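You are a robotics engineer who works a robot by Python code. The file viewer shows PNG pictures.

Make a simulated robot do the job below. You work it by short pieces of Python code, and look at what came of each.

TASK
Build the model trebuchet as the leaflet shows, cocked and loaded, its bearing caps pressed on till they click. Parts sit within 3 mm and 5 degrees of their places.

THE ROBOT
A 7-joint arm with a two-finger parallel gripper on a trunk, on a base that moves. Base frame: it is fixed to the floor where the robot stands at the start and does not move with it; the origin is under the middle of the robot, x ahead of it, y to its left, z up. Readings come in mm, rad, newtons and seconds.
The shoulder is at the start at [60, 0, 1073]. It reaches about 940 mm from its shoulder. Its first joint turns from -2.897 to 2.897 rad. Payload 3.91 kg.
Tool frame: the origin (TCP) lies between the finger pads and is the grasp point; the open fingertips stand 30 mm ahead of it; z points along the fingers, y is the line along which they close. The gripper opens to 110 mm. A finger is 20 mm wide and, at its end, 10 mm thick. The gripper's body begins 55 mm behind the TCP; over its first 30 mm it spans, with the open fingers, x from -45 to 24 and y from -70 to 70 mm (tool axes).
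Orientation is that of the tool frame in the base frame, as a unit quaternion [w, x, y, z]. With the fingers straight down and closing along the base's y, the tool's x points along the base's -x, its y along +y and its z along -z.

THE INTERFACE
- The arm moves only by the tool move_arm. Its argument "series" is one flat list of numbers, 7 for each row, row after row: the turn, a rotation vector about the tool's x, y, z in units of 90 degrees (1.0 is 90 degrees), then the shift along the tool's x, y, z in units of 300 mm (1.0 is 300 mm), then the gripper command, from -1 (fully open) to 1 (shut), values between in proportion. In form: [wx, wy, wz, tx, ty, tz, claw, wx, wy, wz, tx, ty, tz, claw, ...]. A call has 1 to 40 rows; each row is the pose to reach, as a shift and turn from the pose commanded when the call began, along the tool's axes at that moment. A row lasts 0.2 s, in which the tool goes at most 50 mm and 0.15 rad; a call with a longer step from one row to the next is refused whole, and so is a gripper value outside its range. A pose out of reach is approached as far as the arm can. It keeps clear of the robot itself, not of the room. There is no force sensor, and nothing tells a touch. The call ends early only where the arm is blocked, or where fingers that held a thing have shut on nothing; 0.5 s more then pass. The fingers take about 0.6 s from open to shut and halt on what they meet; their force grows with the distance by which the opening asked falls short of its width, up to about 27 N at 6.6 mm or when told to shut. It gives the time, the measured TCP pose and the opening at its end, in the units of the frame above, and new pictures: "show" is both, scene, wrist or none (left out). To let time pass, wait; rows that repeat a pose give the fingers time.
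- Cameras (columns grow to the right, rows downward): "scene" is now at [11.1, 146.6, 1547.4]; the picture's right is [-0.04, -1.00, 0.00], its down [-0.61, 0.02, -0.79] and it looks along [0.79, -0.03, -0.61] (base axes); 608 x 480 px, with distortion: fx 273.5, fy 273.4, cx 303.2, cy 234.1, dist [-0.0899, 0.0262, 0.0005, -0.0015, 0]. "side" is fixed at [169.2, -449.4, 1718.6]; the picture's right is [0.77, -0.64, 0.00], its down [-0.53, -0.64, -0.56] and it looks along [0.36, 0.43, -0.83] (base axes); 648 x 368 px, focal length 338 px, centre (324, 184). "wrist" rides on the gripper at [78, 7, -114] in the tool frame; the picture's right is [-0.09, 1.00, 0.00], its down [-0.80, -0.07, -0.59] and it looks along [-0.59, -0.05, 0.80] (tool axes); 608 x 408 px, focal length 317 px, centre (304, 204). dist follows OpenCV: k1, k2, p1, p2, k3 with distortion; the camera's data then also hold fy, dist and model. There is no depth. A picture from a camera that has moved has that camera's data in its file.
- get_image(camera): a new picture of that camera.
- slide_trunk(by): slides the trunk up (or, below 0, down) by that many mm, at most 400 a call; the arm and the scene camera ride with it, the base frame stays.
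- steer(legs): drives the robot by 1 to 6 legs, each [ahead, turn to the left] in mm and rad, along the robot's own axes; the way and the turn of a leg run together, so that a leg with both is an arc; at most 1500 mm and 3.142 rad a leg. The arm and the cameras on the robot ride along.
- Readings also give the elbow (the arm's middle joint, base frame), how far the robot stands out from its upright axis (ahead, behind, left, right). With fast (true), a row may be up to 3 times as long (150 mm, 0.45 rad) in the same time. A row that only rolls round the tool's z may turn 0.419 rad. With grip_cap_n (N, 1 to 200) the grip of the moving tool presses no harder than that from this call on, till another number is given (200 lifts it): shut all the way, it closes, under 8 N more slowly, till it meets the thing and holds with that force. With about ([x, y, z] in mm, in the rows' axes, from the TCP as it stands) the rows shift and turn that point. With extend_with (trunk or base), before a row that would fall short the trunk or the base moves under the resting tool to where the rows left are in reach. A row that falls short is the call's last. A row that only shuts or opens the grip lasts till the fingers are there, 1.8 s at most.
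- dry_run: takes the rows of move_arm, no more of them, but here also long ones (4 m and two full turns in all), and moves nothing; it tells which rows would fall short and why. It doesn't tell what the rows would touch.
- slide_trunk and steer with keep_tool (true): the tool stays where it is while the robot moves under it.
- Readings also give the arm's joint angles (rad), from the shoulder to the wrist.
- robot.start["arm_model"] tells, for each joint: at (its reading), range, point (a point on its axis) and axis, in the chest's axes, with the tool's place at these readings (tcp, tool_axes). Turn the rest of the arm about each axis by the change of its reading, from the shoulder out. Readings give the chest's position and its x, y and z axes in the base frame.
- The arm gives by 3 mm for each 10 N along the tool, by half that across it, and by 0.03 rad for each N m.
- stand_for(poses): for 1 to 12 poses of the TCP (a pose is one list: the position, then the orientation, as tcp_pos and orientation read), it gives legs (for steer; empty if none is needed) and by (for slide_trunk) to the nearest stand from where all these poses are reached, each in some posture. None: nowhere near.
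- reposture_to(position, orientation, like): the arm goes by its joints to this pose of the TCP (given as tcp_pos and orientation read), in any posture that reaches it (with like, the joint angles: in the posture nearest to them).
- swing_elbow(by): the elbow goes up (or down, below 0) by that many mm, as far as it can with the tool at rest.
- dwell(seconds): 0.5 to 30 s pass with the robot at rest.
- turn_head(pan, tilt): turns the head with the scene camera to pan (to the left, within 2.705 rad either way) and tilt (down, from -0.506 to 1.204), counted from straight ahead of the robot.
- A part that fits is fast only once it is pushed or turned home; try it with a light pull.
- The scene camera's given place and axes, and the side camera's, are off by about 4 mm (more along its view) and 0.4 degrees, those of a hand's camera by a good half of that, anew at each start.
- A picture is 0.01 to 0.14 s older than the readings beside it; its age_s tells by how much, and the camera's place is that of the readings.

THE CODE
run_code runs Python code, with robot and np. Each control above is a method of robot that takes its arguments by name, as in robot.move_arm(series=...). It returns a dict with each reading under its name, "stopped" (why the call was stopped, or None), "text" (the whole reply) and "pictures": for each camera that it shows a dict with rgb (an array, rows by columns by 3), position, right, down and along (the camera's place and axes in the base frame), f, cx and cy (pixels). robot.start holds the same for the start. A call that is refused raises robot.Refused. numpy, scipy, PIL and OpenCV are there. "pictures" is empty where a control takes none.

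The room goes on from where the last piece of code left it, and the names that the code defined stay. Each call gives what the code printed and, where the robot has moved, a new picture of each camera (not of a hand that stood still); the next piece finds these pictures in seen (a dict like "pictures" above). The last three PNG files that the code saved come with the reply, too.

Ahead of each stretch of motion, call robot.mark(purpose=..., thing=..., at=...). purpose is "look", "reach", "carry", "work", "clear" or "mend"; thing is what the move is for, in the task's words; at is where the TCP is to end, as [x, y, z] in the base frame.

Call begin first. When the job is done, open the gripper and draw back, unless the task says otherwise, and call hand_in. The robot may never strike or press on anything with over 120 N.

Request:
begin()

```text
The code runs in /workdir/runs/start0.
time_s: 0.0
tcp_pos: [282.8, -212.9, 1069.9]
orientation: [0.0, 0.0, 1.0, 0.0]
gripper_width: 109.9
joint angles: [0.286, -0.093, -0.454, 2.297, -0.051, 0.929, -0.707]
elbow: [53.7, -11.1, 1455.1]
trunk travel left (down, up): [-518.0, 92.0]
robot x, y, heading: [-5.0, -2.1, 0.001]
stands out: [342.0, 250.0, 258.0, 284.0]
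chest position: [0.2, 0.0, 1072.9]
chest axes: [[1.0, 0.0, 0.0], [0.0, 1.0, 0.0], [0.0, 0.0, 1.0]]
head pan, tilt: [-0.038, 0.653]
at 0 s; pictures: scene, wrist, side
```

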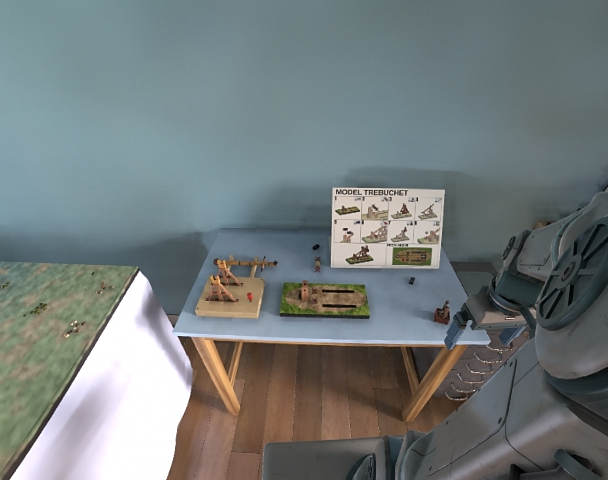

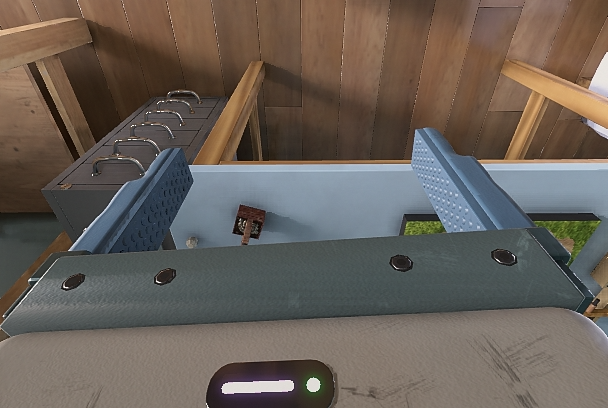

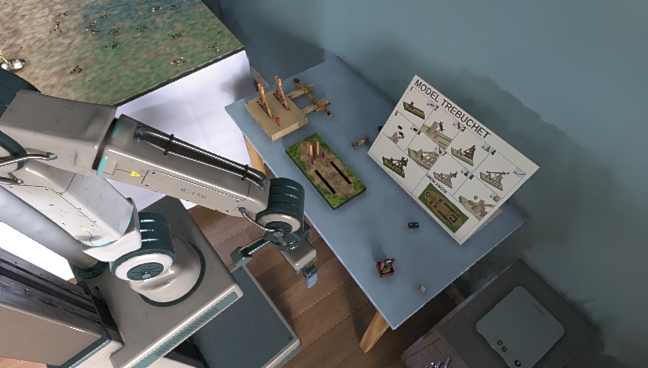

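```python
import cv2, os
from PIL import Image
print(robot.start.keys())
print(robot.start['text'])
print(robot.start['arm_model'])
for k,v in robot.start['pictures'].items():
    print(k,{a:(b if a!='rgb' else b.shape) for a,b in v.items()})
def crop(p,x0,y0,x1,y1,s,name):
    im=p['rgb'] if isinstance(p,dict) else p
    im=np.asarray(im)
    c=cv2.resize(im[y0:y1,x0:x1],None,fx=s,fy=s,interpolation=cv2.INTER_CUBIC)
    Image.fromarray(c).save(name)
P=robot.start['pictures']
crop(P['scene'],320,180,460,280,8,'a.png')
crop(P['side'],360,65,550,255,6,'b.png')
crop(P['scene'],170,220,480,350,4,'c.png')
```

```text
dict_keys(['stopped', 'text', 'time_s', 'tcp_pos', 'orientation', 'gripper_width', 'joint angles', 'elbow', 'trunk travel left (down, up)', 'robot x, y, heading', 'stands out', 'chest position', 'chest axes', 'head pan, tilt', 'pictures', 'arm_model'])
time_s: 0.0
tcp_pos: [282.8, -212.9, 1069.9]
orientation: [0.0, 0.0, 1.0, 0.0]
gripper_width: 109.9
joint angles: [0.286, -0.093, -0.454, 2.297, -0.051, 0.929, -0.707]
elbow: [53.7, -11.1, 1455.1]
trunk travel left (down, up): [-518.0, 92.0]
robot x, y, heading: [-5.0, -2.1, 0.001]
stands out: [342.0, 250.0, 258.0, 284.0]
chest position: [0.2, 0.0, 1072.9]
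chest axes: [[1.0, 0.0, 0.0], [0.0, 1.0, 0.0], [0.0, 0.0, 1.0]]
head pan, tilt: [-0.038, 0.653]
{'at': [0.28623, -0.0932, -0.45309, 2.29703, -0.05079, 0.92904, -0.70686], 'range': [[-2.86234, 2.86234], [-1.46608, 2.05949], [-2.56563, 2.56563], [0.03491, 2.56563], [-2.86234, 2.86234], [-2.00713, 2.00713], [-3.00197, 3.00197]], 'point': [[60.0, 0.0, -159.9], [60.0, 0.0, 0.1], [49.8, 3.0, 113.6], [53.9, -15.5, 381.6], [138.0, -89.9, 344.8], [282.9, -213.7, 202.3], [282.9, -213.7, 132.3]], 'axis': [[0.0, 0.0, -1.0], [0.2823, 0.9593, 0.0], [-0.0893, 0.0262, 0.9957], [0.6719, 0.7395, 0.0407], [0.609, -0.5203, -0.5987], [0.6497, 0.7602, 0.0001], [0.0, 0.0002, -1.0]], 'slides': [False, False, False, False, False, False, False], 'tcp': [282.9, -213.7, -2.7], 'tool_axes': [[-1.0, 0.0002, 0.0], [0.0002, 1.0, 0.0002], [0.0, 0.0002, -1.0]]}
scene {'position': array([  11.1,  146.6, 1547.4]), 'right': array([-0.0389, -0.9992,  0.    ]), 'down': array([-0.6065,  0.0236, -0.7947]), 'along': array([ 0.7941, -0.0309, -0.607 ]), 'f': 273.5, 'cx': 303.2, 'cy': 234.1, 'fy': 273.4, 'dist': array([-0.0899,  0.0262,  0.0005, -0.0015,  0.    ]), 'model': 'radial', 'age_s': 0.024, 'rgb': (480, 608, 3)}
wrist {'position': array([ 206.3, -206.9, 1185.1]), 'right': array([ 0.0896,  0.996 , -0.0012]), 'down': array([ 0.8011, -0.0714,  0.5944]), 'along': array([ 0.5918, -0.0542, -0.8042]), 'f': 317.4, 'cx': 304.0, 'cy': 204.0, 'age_s': 0.033, 'rgb': (408, 608, 3)}
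side {'position': array([ 169.2, -449.4, 1718.6]), 'right': array([ 0.7668, -0.6419,  0.    ]), 'down': array([-0.5331, -0.6369, -0.5569]), 'along': array([ 0.3575,  0.427 , -0.8306]), 'f': 338.4, 'cx': 324.0, 'cy': 184.0, 'age_s': 0.078, 'rgb': (368, 648, 3)}
at 0 s; pictures: a.png, b.png, c.png
```

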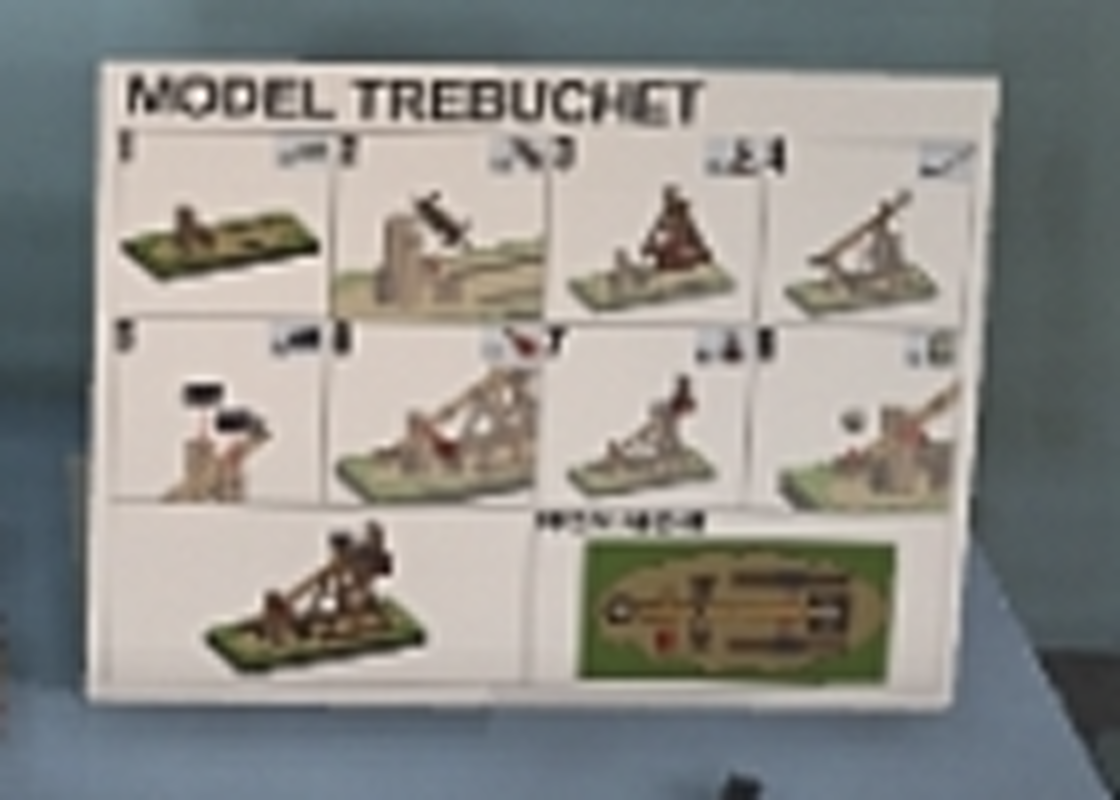

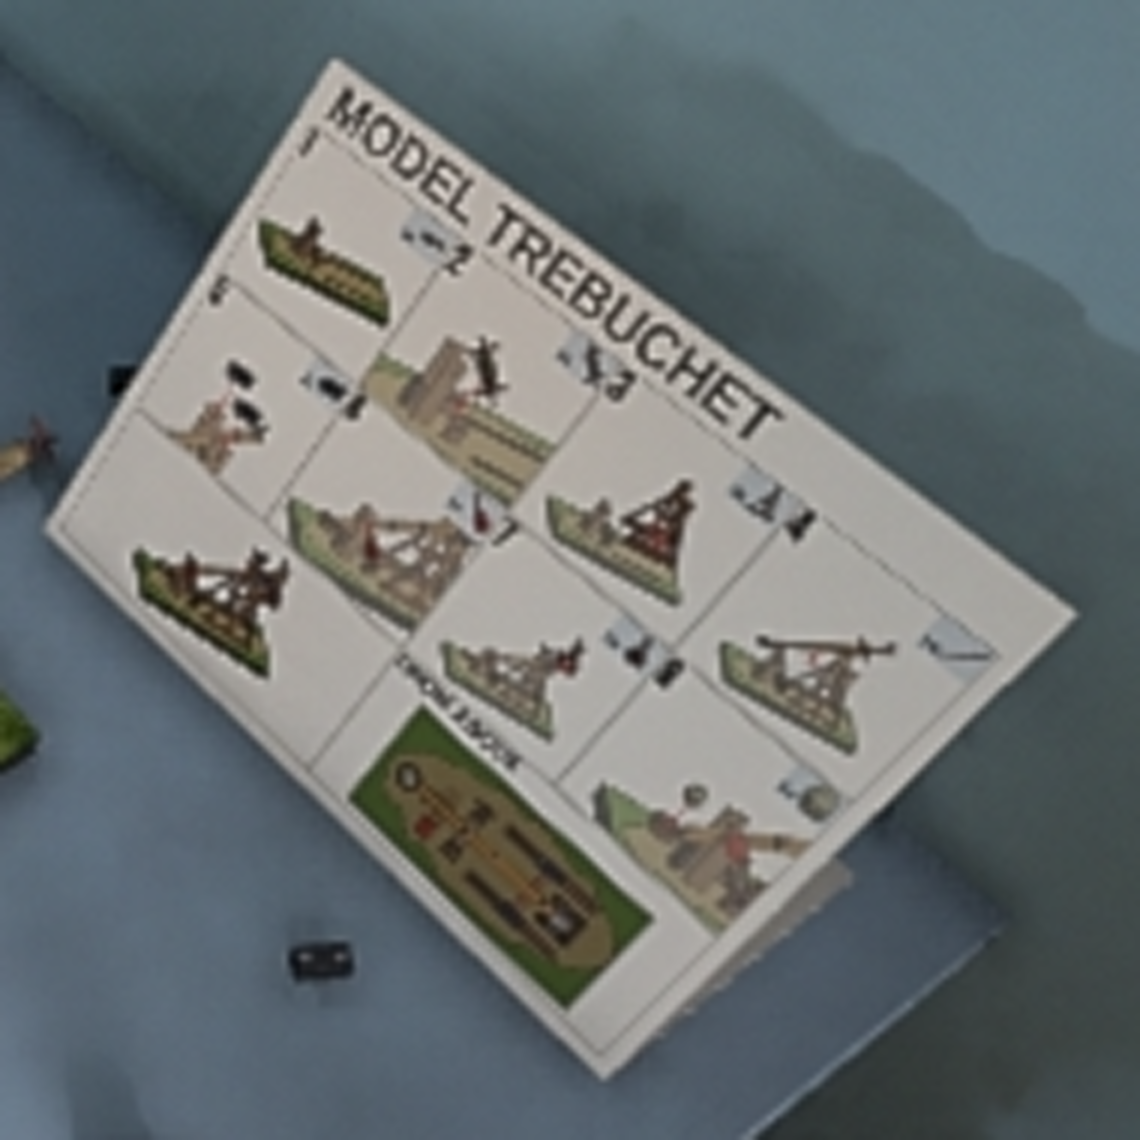

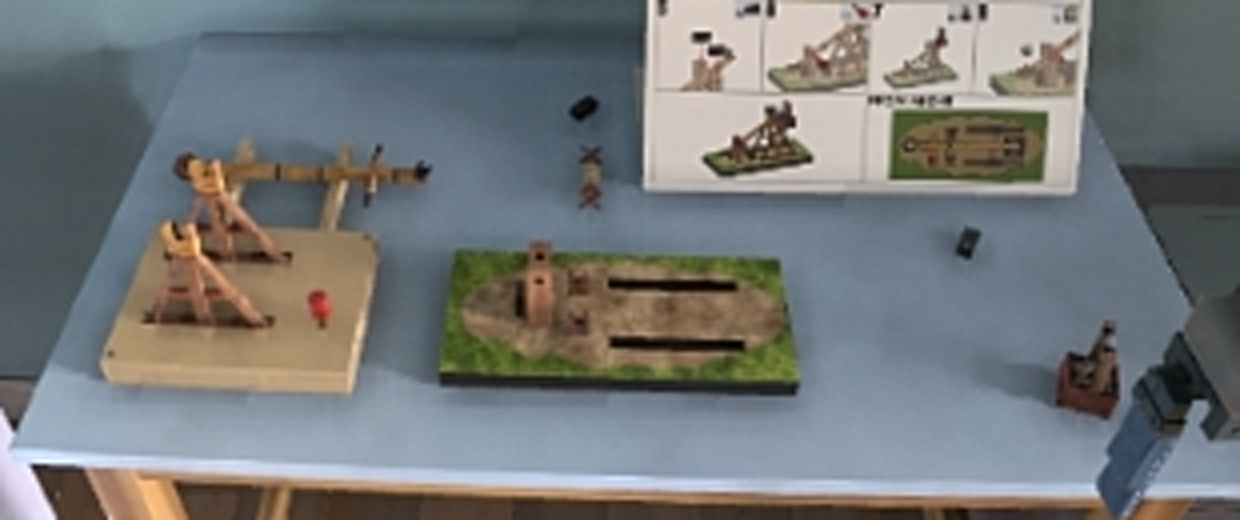

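```python
from scipy.spatial.transform import Rotation as Rot
from scipy.optimize import least_squares
np.set_printoptions(precision=2,suppress=True,linewidth=150)
def Kof(p):
    return np.array([[p['f'],0,p['cx']],[0,p.get('fy',p['f']),p['cy']],[0,0,1.]])
def Rcam(p):
    R=np.array([p['right'],p['down'],p['along']],float)
    u,s,vt=np.linalg.svd(R); return u@vt
def ray(p,uv):
    d=np.array(p.get('dist',np.zeros(5)),float)
    n=cv2.undistortPointsIter(np.array([[uv]],float),Kof(p),d,None,None,(3,100,1e-10))[0,0]
    r=Rcam(p).T@np.array([n[0],n[1],1.]); return np.array(p['position'],float), r/np.linalg.norm(r)
def proj(p,X):
    X=np.atleast_2d(np.array(X,float))
    c=(X-np.array(p['position']))@Rcam(p).T
    d=np.array(p.get('dist',np.zeros(5)),float)
    uv,_=cv2.projectPoints(c,np.zeros(3),np.zeros(3),Kof(p),d)
    return uv[:,0]
def onz(p,uv,z):
    o,r=ray(p,uv); return o+r*(z-o[2])/r[2]
def tri(*obs):
    A=np.zeros((3,3));b=np.zeros(3);rs=[]
    for p,uv in obs:
        o,r=ray(p,uv);M=np.eye(3)-np.outer(r,r);A+=M;b+=M@o;rs.append((o,r))
    X=np.linalg.solve(A,b)
    return X,[round(float(np.linalg.norm(np.cross(X-o,r))),2) for o,r in rs]
def zoom(p,x0,y0,x1,y1,s,name,step=10,pts=None,gamma=1.0,grid=True):
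    im=np.asarray(p['rgb'] if isinstance(p,dict) else p)
    x0=max(0,x0);y0=max(0,y0);x1=min(x1,im.shape[1]);y1=min(y1,im.shape[0])
    c=cv2.resize(im[y0:y1,x0:x1],None,fx=s,fy=s,interpolation=cv2.INTER_CUBIC).copy()
    if gamma!=1: c=(255*(c/255.)**gamma).astype(np.uint8)
    if grid:
      for x in range((x0//step+1)*step,x1,step):
        X=int((x-x0+.5)*s); cv2.line(c,(X,0),(X,8),(255,255,0),1); cv2.putText(c,str(x),(X-12,20),0,0.4,(255,255,0),1)
        for y in range((y0//step+1)*step,y1,step):
            cv2.circle(c,(X,int((y-y0+.5)*s)),1,(255,255,0),-1)
      for y in range((y0//step+1)*step,y1,step):
        Y=int((y-y0+.5)*s); cv2.line(c,(0,Y),(8,Y),(255,255,0),1); cv2.putText(c,str(y),(10,Y+4),0,0.4,(255,255,0),1)
    if pts is not None:
        for u,v in pts:
            cv2.drawMarker(c,(int(round((u-x0+.5)*s)),int(round((v-y0+.5)*s))),(0,255,255),cv2.MARKER_CROSS,9,1)
    Image.fromarray(c).save(name)
S0=P['scene'];D0=P['side'];W0=P['wrist']
zoom(D0,230,65,380,215,7,'a.png')
zoom(D0,360,200,450,335,7,'b.png')
zoom(W0,160,180,290,260,7,'c.png')
```

```text
at 0 s; pictures: a.png, b.png, c.png
```

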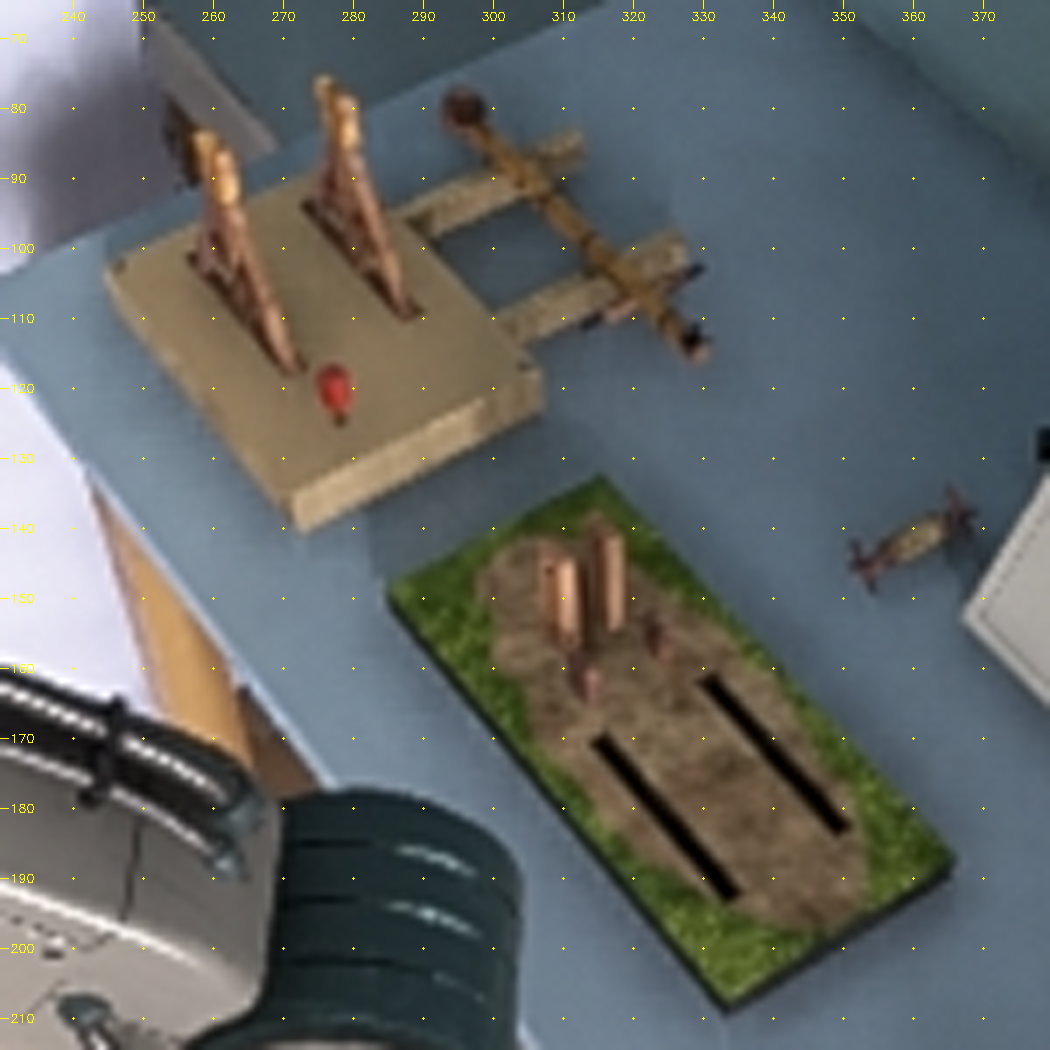

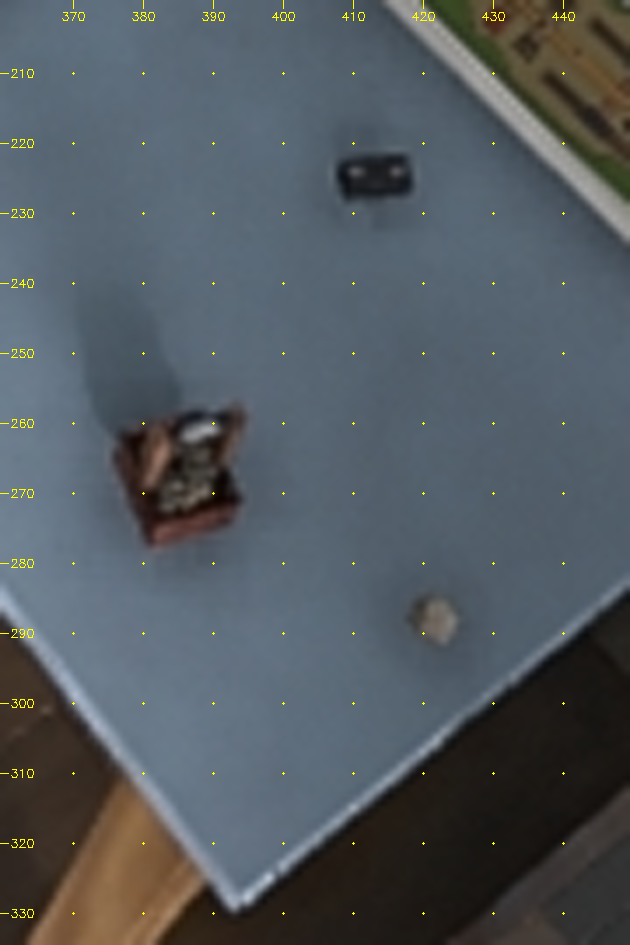

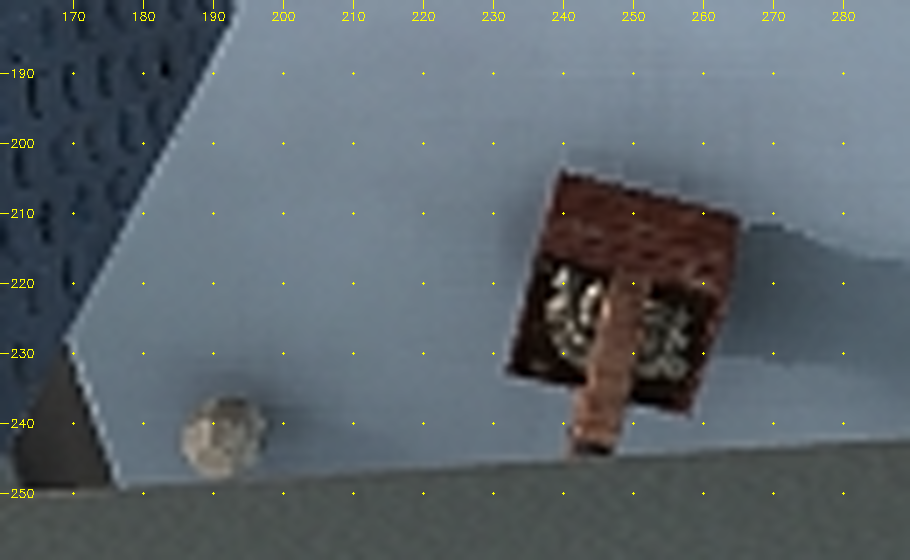

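```python
zoom(S0,170,235,300,345,8,'a.png')
zoom(S0,270,235,380,325,9,'b.png')
zoom(S0,390,175,500,355,6,'c.png')
```

```text
at 0 s; pictures: a.png, b.png, c.png
```

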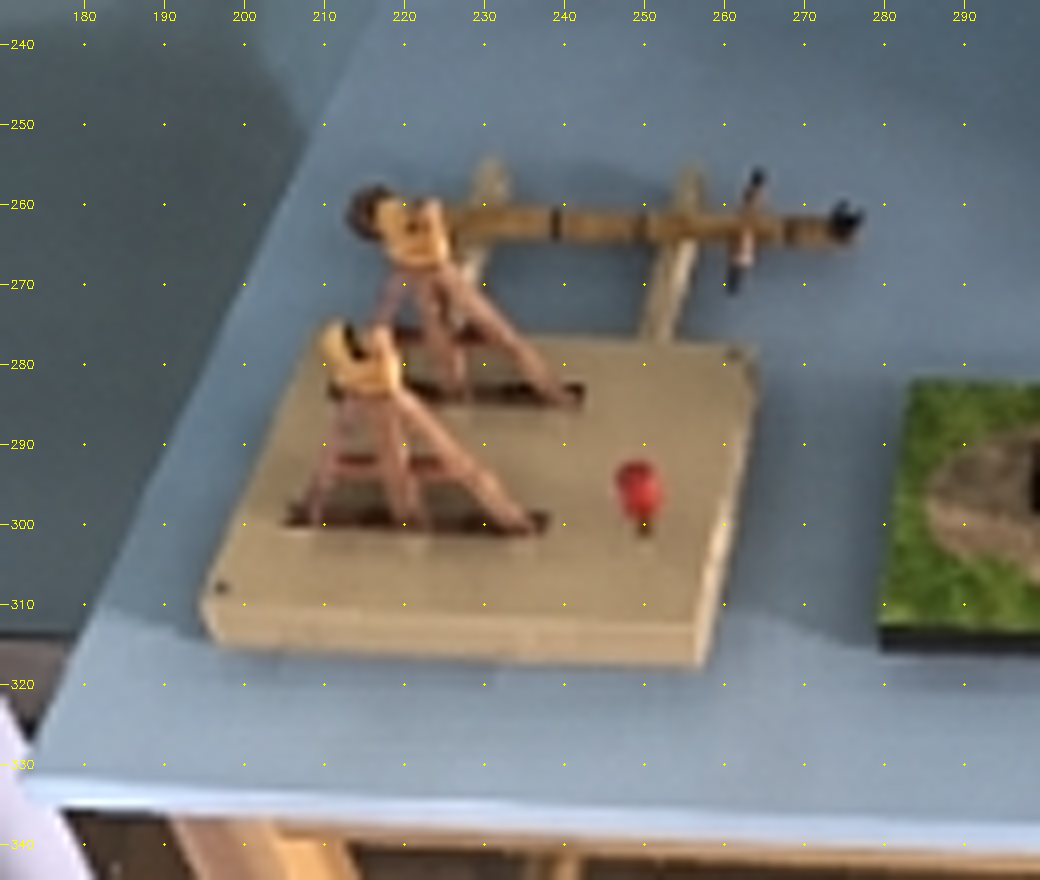

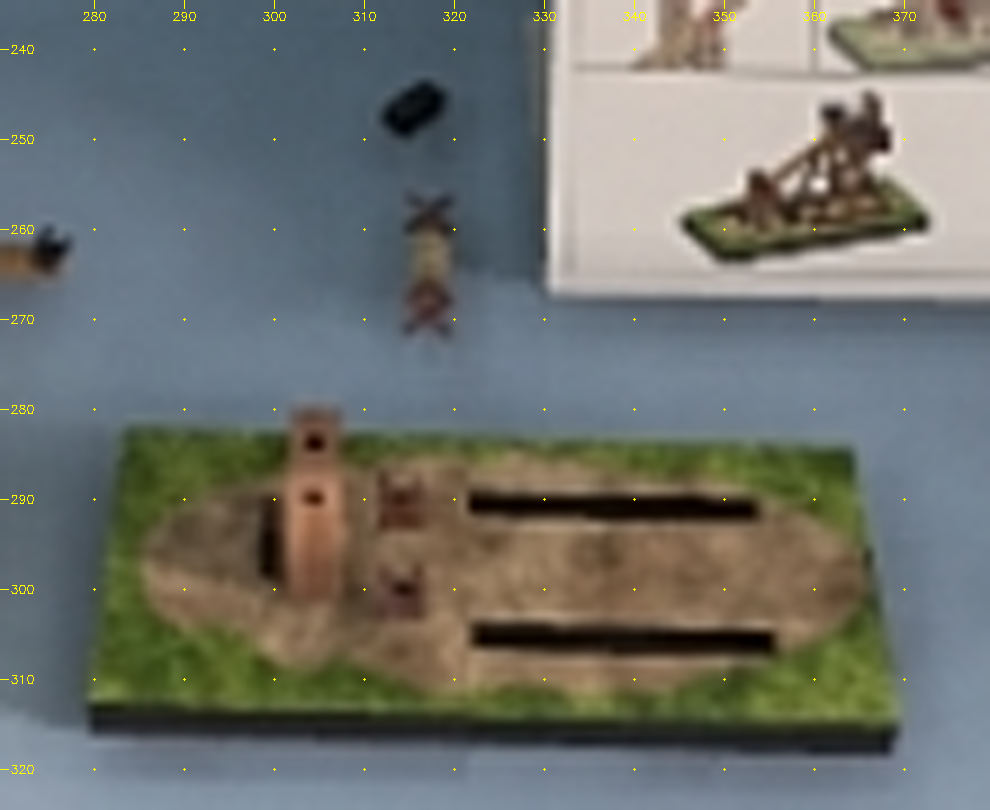

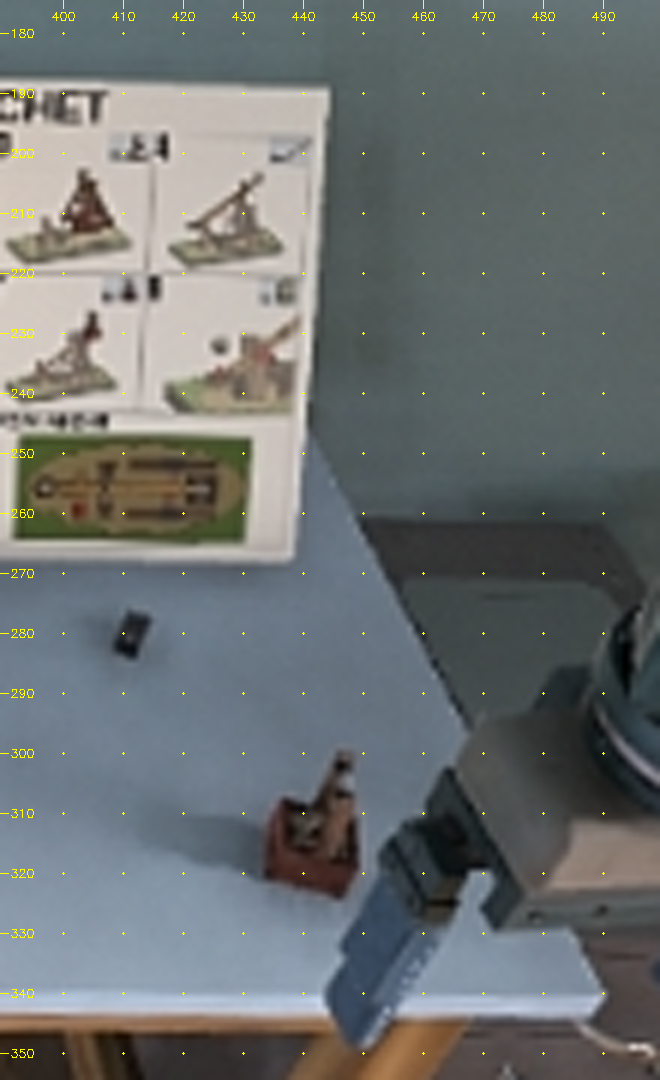

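```python
F={
'table FR':((490,339.5),(393,329)),
'table FL':((172.5,331),(224,106)),
'base FL top':((279.5,312.5),(285,149)),
'base BL top':((283.5,282),(315.5,132.5)),
'base BR top':((364,284.5),(366,187.5)),
'base FR top':((369.5,315),(333.5,207)),
'slotF L':((322,305),(314.5,170)),
'slotF R':((355.5,306),(334.5,192.5)),
'slotB L':((321.7,290.3),(330,161.3)),
'slotB R':((353.8,291.2),(350.3,183)),
'jig FR top':((257,312.5),(271,135.5)),
'jig FL top':((194.5,310),(244.5,103)),
'jig BR top':((264,278),(307,118)),
'pin top':((249,293.5),(277,118)),
'winch':((317.2,263.5),(360,141.7)),
'cap1':((411.5,279.5),(413,224)),
'leaf BL':((330.3,267.3),(367,152.5)),
'leaf BR':((438.5,268),(461,244.5)),
'leaf TR':((444.5,189),(539,166.5)),
'leaf TL':((332.5,187.3),(415.3,74.3)),
'cup':((216.5,261),(296,80)),
'axle near':((261,271),(312.5,111.5)),
'axle far':((264.3,256),(330,102.7)),
'fork':((275,261.5),(328.5,113)),
'frameF top':((214,276),(260.3,85.3)),
'frameB top':((220.5,260),(277.5,77.5)),
'postF top':((304.5,287),(309.5,144.5)),
'postB top':((304.5,280.5),(315.7,140)),
'cw bar':((446.5,303),(387.7,260.7)),
}
for k,(a,b) in F.items(): print(k,*tri((S0,a),(D0,b)))
print('stone',*tri((W0,(191.5,242)),(D0,(421.7,288))))
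```

```text
table FR [ 410.66 -428.89  826.58] [3.43, 3.43]
table FL [493.53 528.08 818.58] [1.02, 1.02]
base FL top [541.09 200.05 833.79] [0.74, 0.74]
base BL top [665.55 189.22 838.02] [1.18, 1.18]
base BR top [642.   -89.42 837.43] [1.61, 1.61]
base FR top [516.13 -79.19 839.31] [0.13, 0.13]
slotF L [560.11  64.55 839.48] [1.16, 1.16]
slotF R [552.52 -42.   839.11] [0.21, 0.21]
slotB L [621.75  59.85 838.89] [1.31, 1.31]
slotB R [613.28 -47.47 839.9 ] [0.28, 0.28]
jig FR top [533.42 268.57 847.84] [0.28, 0.28]
jig FL top [552.84 469.25 841.45] [0.02, 0.02]
jig BR top [682.08 257.86 844.09] [0.55, 0.55]
pin top [581.81 294.45 880.63] [0.62, 0.62]
winch [761.5   63.65 830.16] [1.72, 1.72]
cap1 [ 661.08 -267.96  832.72] [1.47, 1.47]
leaf BL [748.88  15.68 823.23] [0.4, 0.4]
leaf BR [ 719.55 -397.85  826.78] [1.21, 1.21]
leaf TR [ 863.63 -406.73 1084.62] [3.45, 3.45]
leaf TL [ 896.25    4.69 1079.8 ] [1.89, 1.89]
cup [774.38 444.04 846.49] [0.35, 0.35]
axle near [718.23 271.45 843.08] [0.45, 0.45]
axle far [796.44 264.83 844.65] [1.05, 1.05]
fork [752.04 220.93 854.53] [2.13, 2.13]
frameF top [592.43 392.65 951.92] [0.24, 0.24]
frameB top [659.23 385.39 954.94] [0.69, 0.69]
postF top [586.07 119.35 897.46] [1.91, 1.91]
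postB top [610.66 118.48 901.13] [1.51, 1.51]
cw bar [ 501.66 -308.22  893.36] [3.83, 3.83]
stone [ 536.49 -411.13  821.9 ] [4.8, 4.8]
at 0 s; pictures: none, as the robot has not moved
```

```python
from scipy.spatial.transform import Slerp
def q2R(q): return Rot.from_quat([q[1],q[2],q[3],q[0]]).as_matrix()
def R2q(R):
    q=Rot.from_matrix(R).as_quat(); return [q[3],q[0],q[1],q[2]]
RD=np.diag([-1.,1,-1])
def Rz(d): return Rot.from_euler('z',d,degrees=True).as_matrix()
def Ry(d): return Rot.from_euler('y',d,degrees=True).as_matrix()
def Rx(d): return Rot.from_euler('x',d,degrees=True).as_matrix()
def ori(yaw,tilt=0,roll=0):
    # tilt>0: fingers lean away from the camera's side
    return Rz(yaw)@Ry(-tilt)@Rx(roll)@RD
print(ori(0,35))
print('cap2',onz(S0,(315.5,246.5),828))
AM=robot.start['arm_model']
def fk(q,chest):
    T=np.eye(4);pts=[]
    for i in range(7):
        a=np.array(AM['axis'][i]);a=a/np.linalg.norm(a);p=np.array(AM['point'][i])
        pts.append(T[:3,:3]@p+T[:3,3]+chest)
        R=Rot.from_rotvec(a*(q[i]-AM['at'][i])).as_matrix()
        M=np.eye(4);M[:3,:3]=R;M[:3,3]=p-R@p;T=T@M
    return T[:3,:3]@np.array(AM['tcp'])+T[:3,3]+chest, T[:3,:3]@np.array(AM['tool_axes']).T, np.array(pts)
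poses=[]
for p,o in [((835,65,852),ori(-50)),((835,65,1000),ori(-50)),((757,320,865),ori(-95)),((757,320,1030),ori(-95)),((660,385,1050),ori(-95)),((536,-411,852),ori(0)),((500,-308,900),ori(-100)),((510,125,890),ori(-5,45)),((582,294,880),ori(-5,-45)),((560,10,950),ori(-95))]:
    poses.append(list(map(float,p))+list(map(float,R2q(o))))
print(robot.stand_for(poses=poses)['text'])
print('robot base front',onz(S0,(265,444),300),onz(D0,(299,343),300), 'chest front',onz(D0,(243,295),900),onz(D0,(168,198),900))
```

```text
[[-0.82  0.    0.57]
 [ 0.    1.    0.  ]
 [-0.57  0.   -0.82]]
cap2 [866.75  62.92 828.  ]
legs: [[0.0, 0.197], [382.4, 0.0], [0.0, -0.721]]
by: -300.0
robot base front [322.43 280.17 300.  ] [ 234.58 -221.88  300.  ] chest front [ 168.45 -149.07  900.  ] [151.88 218.58 900.  ]
at 0 s; pictures: scene, wrist, side
```

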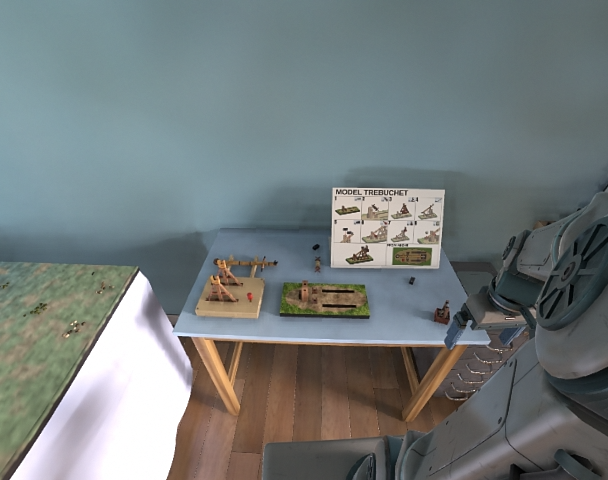

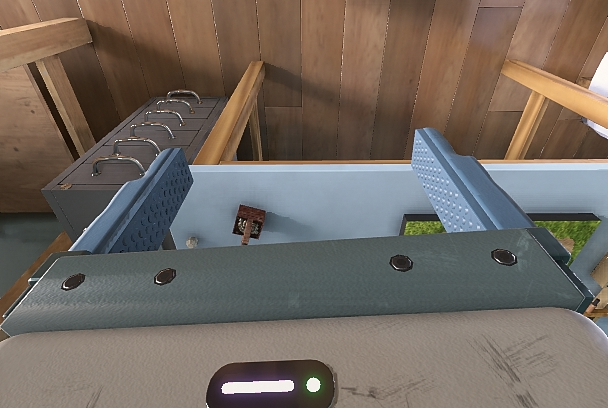

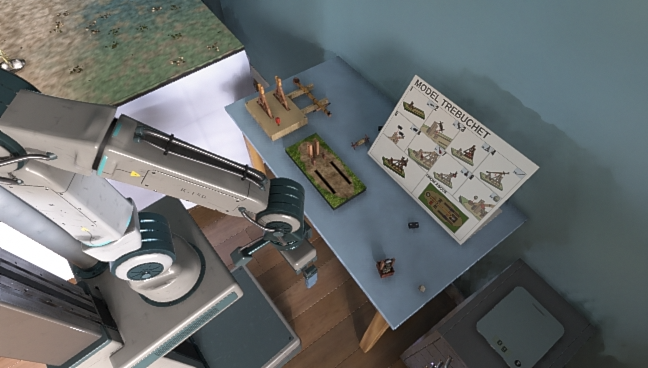

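```python
lo=np.array(AM['range'])[:,0];hi=np.array(AM['range'])[:,1]
def ik(p,R,chest,q0):
    q0=np.clip(np.array(q0,float),lo+1e-3,hi-1e-3)
    def f(q):
        a,B,_=fk(q,chest)
        return np.r_[(a-p),300*Rot.from_matrix(B@R.T).as_rotvec(),0.3*(q-q0)]
    s=least_squares(f,q0,bounds=(lo,hi))
    return s.x,np.linalg.norm(s.fun[:6])
for dx in (110,150):
  ch=np.array([dx,0,1073.])
  for ps in poses:
    q,e=ik(np.array(ps[:3]),q2R(ps[3:]),ch,AM['at']);print(dx,ps[:3],q,round(e,2))
print([onz(S0,uv,0) for uv in [(237,415),(408,421),(170,479),(192,375)]])
```

```text
110 [835.0, 65.0, 852.0] [-0.26  1.11 -0.35  1.06  0.36  1.02  0.78] 0.0
110 [835.0, 65.0, 1000.0] [-0.26  0.93 -0.36  0.97  0.3   1.28  0.82] 0.0
110 [757.0, 320.0, 865.0] [-0.72  1.12 -0.47  1.06  0.48  1.07  1.91] 0.0
110 [757.0, 320.0, 1030.0] [-0.7   0.93 -0.47  0.92  0.38  1.36  1.98] 0.0
110 [660.0, 385.0, 1050.0] [-0.94  0.77 -0.51  1.18  0.36  1.28  2.11] 0.0
110 [536.0, -411.0, 852.0] [ 0.72  0.82 -0.17  1.65  0.2   0.68 -0.99] 0.0
110 [500.0, -308.0, 900.0] [ 0.26  0.64 -0.62  2.02  0.59  0.67  0.48] 0.0
110 [510.0, 125.0, 890.0] [-0.92  0.55 -0.32  2.57  0.71 -0.61  0.09] 34.36
110 [582.0, 294.0, 880.0] [-0.5   1.02 -0.05  1.31  0.42  1.53  0.37] 0.0
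110 [560.0, 10.0, 950.0] [-0.59  0.4  -0.66  2.2   0.4   0.66  1.31] 0.0
150 [835.0, 65.0, 852.0] [-0.31  1.01 -0.37  1.29  0.39  0.91  0.73] 0.0
150 [835.0, 65.0, 1000.0] [-0.32  0.81 -0.38  1.22  0.3   1.17  0.8 ] 0.0
150 [757.0, 320.0, 865.0] [-0.8   1.03 -0.5   1.26  0.52  0.97  1.88] 0.0
150 [757.0, 320.0, 1030.0] [-0.79  0.82 -0.51  1.15  0.38  1.26  1.97] 0.0
150 [660.0, 385.0, 1050.0] [-1.02  0.68 -0.52  1.34  0.34  1.21  2.14] 0.0
150 [536.0, -411.0, 852.0] [ 0.78  0.77 -0.16  1.76  0.19  0.63 -1.05] 0.0
150 [500.0, -308.0, 900.0] [ 0.3   0.59 -0.63  2.12  0.6   0.62  0.39] 0.0
150 [510.0, 125.0, 890.0] [-1.22  0.6  -0.5   2.57  0.85 -0.5   0.12] 60.75
150 [582.0, 294.0, 880.0] [-0.52  0.95 -0.03  1.48  0.43  1.43  0.36] 0.0
150 [560.0, 10.0, 950.0] [-0.6   0.31 -0.64  2.33  0.33  0.59  1.36] 0.0
[array([529.07, 463.37,   0.  ]), array([ 460.73, -402.15,    0.  ]), array([273.36, 724.6 ,   0.  ]), array([742.14, 749.42,   0.  ])]
at 0 s; pictures: none, as the robot has not moved
```

```python
LOG=[]   # (name, reply)
class St: pass
st=St()
def sync(r):
    st.p=np.array(r['tcp_pos'],float); st.R=q2R(r['orientation'])
def claw(w): return float(np.clip(1-2*w/110.,-1,1))
def plan(wps,v=40.,w=0.12,blend=25.,ease=True):
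    """wps: list of (pos,R,width); returns list of (p,R,width) rows, smooth, eased"""
    Ps=[st.p];Rs=[st.R];Ws=[st.w]
    for a in wps:
        Ps.append(np.array(a[0],float) if a[0] is not None else Ps[-1]);Rs.append(a[1] if len(a)>1 and a[1] is not None else Rs[-1]);Ws.append(a[2] if len(a)>2 and a[2] is not None else Ws[-1])
    Ps=np.array(Ps);rs=Rot.from_matrix(np.array(Rs))
    d=[max(np.linalg.norm(Ps[i+1]-Ps[i])/v,(rs[i+1]*rs[i].inv()).magnitude()/w,1e-3) for i in range(len(Ps)-1)]
    t=np.r_[0,np.cumsum(d)];sl=Slerp(t,rs)
    def lin(s): return np.array([np.interp(s,t,Ps[:,k]) for k in range(3)])
    def pos(s):
        for i in range(1,len(Ps)-1):
            l0=np.linalg.norm(Ps[i]-Ps[i-1]);l1=np.linalg.norm(Ps[i+1]-Ps[i])
            if min(l0,l1)<1e-3 or blend<=0: continue
            a=t[i]-d[i-1]*min(.45,blend/l0);b=t[i]+d[i]*min(.45,blend/l1)
            if a<s<b:
                u=(s-a)/(b-a);return (1-u)**2*lin(a)+2*u*(1-u)*Ps[i]+u*u*lin(b)
        return lin(s)
    T=t[-1];n=1
    while True:
        sp=np.array([min(1,(i+1)/2.5,(n-i)/2.5) if ease else 1 for i in range(n)])
        if sp.sum()>=T-1e-9: break
        n+=1
    ss=np.minimum(np.cumsum(sp)/sp.sum()*T,T)
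    return [(pos(s),sl(s).as_matrix(),float(np.interp(s,t,Ws))) for s in ss]
def series(rows):
    out=[]
    for p,R,w in rows:
        out+=list(Rot.from_matrix(st.R.T@R).as_rotvec()/(np.pi/2))+list(st.R.T@(p-st.p)/300)+[claw(w)]
    return [float(x) for x in out]
def run(rows,name,show='both',**kw):
    r=robot.move_arm(series=series(rows),show=show,**kw)
    st.p,st.R,st.w=rows[-1][0].copy(),rows[-1][1].copy(),rows[-1][2]
    r['cmd']=(st.p.copy(),st.R.copy());st.r=r;LOG.append((name,r));V[name]=r
    e=np.array(r['tcp_pos'])-st.p;er=np.degrees(Rot.from_matrix(q2R(r['orientation'])@st.R.T).as_rotvec())
    print(name,'n',len(rows),'t',r['time_s'],'tcp',np.array(r['tcp_pos']),'err',e,'deg',er,'w',r['gripper_width'],'stopped',r['stopped'],'q',np.array(r['joint angles']),'chest',np.array(r['chest position']))
    if r['stopped']: print(r['text'])
    return r
def go(wps,name,v=40.,w=0.12,blend=25.,**kw): return run(plan(wps,v,w,blend),name,**kw)
def dry(wps,**k): print(robot.dry_run(series=series(plan(wps,**k)))['text'])
V={}
robot.mark(purpose='reach',thing='trebuchet parts on the table',at=[383,-213,1070])
r=robot.steer(legs=[[100,0]]);print(r['text']);V['steer']=r
sync(r);st.w=110
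dry([((684,-165,1126),ori(-4,36),110)])
```

```text
time_s: 1.4
tcp_pos: [383.0, -211.6, 1071.3]
orientation: [0.0, -0.001, 1.0, 0.0]
gripper_width: 109.9
joint angles: [0.286, -0.093, -0.454, 2.297, -0.051, 0.929, -0.707]
elbow: [154.2, -14.4, 1455.9]
trunk travel left (down, up): [-518.0, 92.0]
robot x, y, heading: [98.2, 2.2, 0.001]
stands out: [342.0, 250.0, 258.0, 284.0]
chest position: [99.1, -0.0, 1073.5]
chest axes: [[1.0, 0.0024, -0.0005], [-0.0024, 1.0, 0.0], [0.0005, 0.0, 1.0]]
head pan, tilt: [-0.038, 0.653]
every row is in reach
at 1 s; pictures: scene, wrist, side
```

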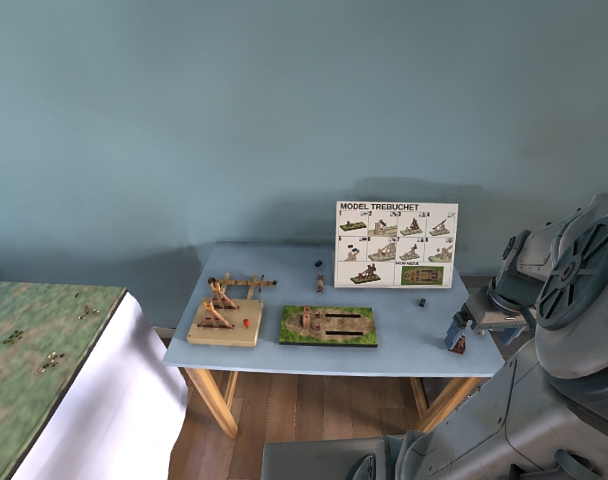

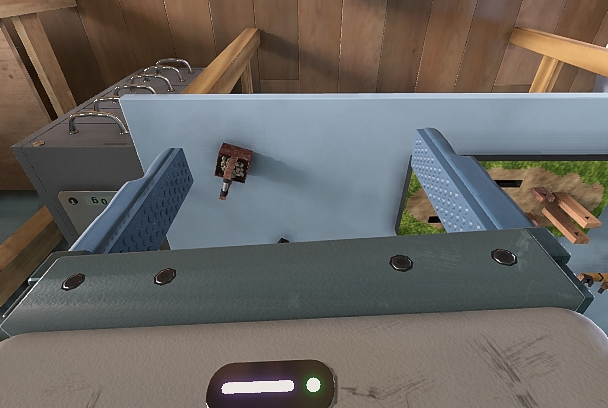

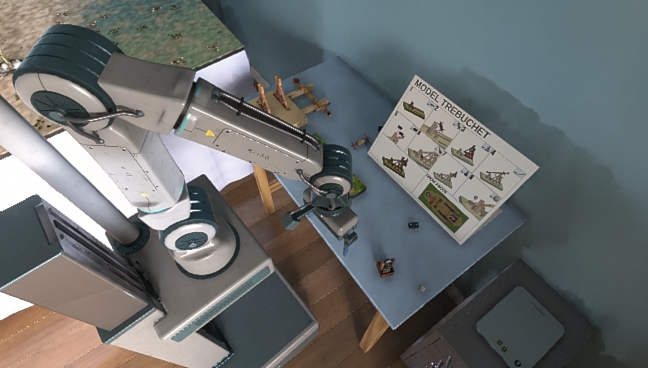

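```python
def camtool(r):
    p=r['pictures']['wrist'];R=q2R(r['orientation'])
    return R.T@(p['position']-np.array(r['tcp_pos'])), Rcam(p)@R
print(camtool(robot.start),camtool(V['steer']))
CT=np.array([78,7,-114.]);CR=camtool(robot.start)[1]
def wcam(p,R,rgb=None):
    M=CR@R.T
    return dict(position=np.array(p,float)+R@CT,right=M[0],down=M[1],along=M[2],f=317.4,cx=304.,cy=204.,rgb=rgb)
leaf=np.array([[748.88,15.68,823.23],[719.55,-397.85,823],[863.63,-406.73,1082],[896.25,4.69,1082]])
for p,o in [((684,-165,1126),ori(-4,36)),((690,-180,1090),ori(-4,38)),((690,-185,1060),ori(-4,45)),((690,-185,1070),ori(-4,48))]:
    print(proj(wcam(p,o),leaf).ravel())
```

```text
Traceback (most recent call last):
  File "code8", line 5, in <module>
    print(camtool(robot.start),camtool(V['steer']))
                               ~~~~~~~^^^^^^^^^^^^
  File "code8", line 3, in camtool
    p=r['pictures']['wrist'];R=q2R(r['orientation'])
      ~~~~~~~~~~~~~^^^^^^^^^
KeyError: 'wrist'
at 1 s; pictures: none, as the robot has not moved
```

```python
V['steer']['pictures']=dict(seen)
print(camtool(robot.start),camtool(V['steer']))
CT=np.array([78,7,-114.]);CR=camtool(robot.start)[1]
def wcam(p,R,rgb=None):
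    M=CR@R.T
    return dict(position=np.array(p,float)+R@CT,right=M[0],down=M[1],along=M[2],f=317.4,cx=304.,cy=204.,rgb=rgb)
leaf=np.array([[748.88,15.68,823.23],[719.55,-397.85,823],[863.63,-406.73,1082],[896.25,4.69,1082]])
for p,o in [((684,-165,1126),ori(-4,36)),((690,-180,1090),ori(-4,38)),((690,-185,1060),ori(-4,45)),((690,-185,1070),ori(-4,48))]:
    print(proj(wcam(p,o),leaf).ravel())
```

```text
(array([  76.5,    6. , -115.2]), array([[-0.09,  1.  ,  0.  ],
       [-0.8 , -0.07, -0.59],
       [-0.59, -0.05,  0.8 ]])) (array([  76.09,    4.25, -113.3 ]), array([[-0.09,  1.  , -0.  ],
       [-0.8 , -0.07, -0.59],
       [-0.59, -0.05,  0.8 ]]))
[ 506.99 -138.21   42.11  -80.38  108.88  229.57  491.37  203.93]
[ 549.16 -140.75   33.63  -76.85  113.79  254.38  516.88  228.72]
[ 598.12 -174.1    -2.69  -96.98  118.25  260.74  523.08  234.88]
[ 612.08 -217.61  -20.51 -132.19  118.95  241.67  519.52  214.78]
at 1 s; pictures: none, as the robot has not moved
```

```python
st.p=np.array([383,-212.5,1070.5]);st.R=RD.copy()
robot.mark(purpose='look',thing='leaflet',at=[685,-185,1092])
r=go([((685,-185,1092),ori(-4,40),110)],'leaf',v=45)
W=r['pictures']['wrist']
im=np.ascontiguousarray(W['rgb'][::-1,::-1])
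zoom(im,70,170,330,408,5,'a.png',grid=False)
zoom(im,290,170,560,408,5,'b.png',grid=False)
```

```text
leaf n 9 t 3.7 tcp [ 683.6 -185.6 1092.4] err [-1.4 -0.6  0.4] deg [0.04 0.23 0.23] w 109.9 stopped None q [ 0.27  0.25 -0.18  1.97  0.84  0.37 -1.07] chest [  98.7   -0.  1073.5]
at 4 s; pictures: scene, wrist, side, a.png, b.png
```

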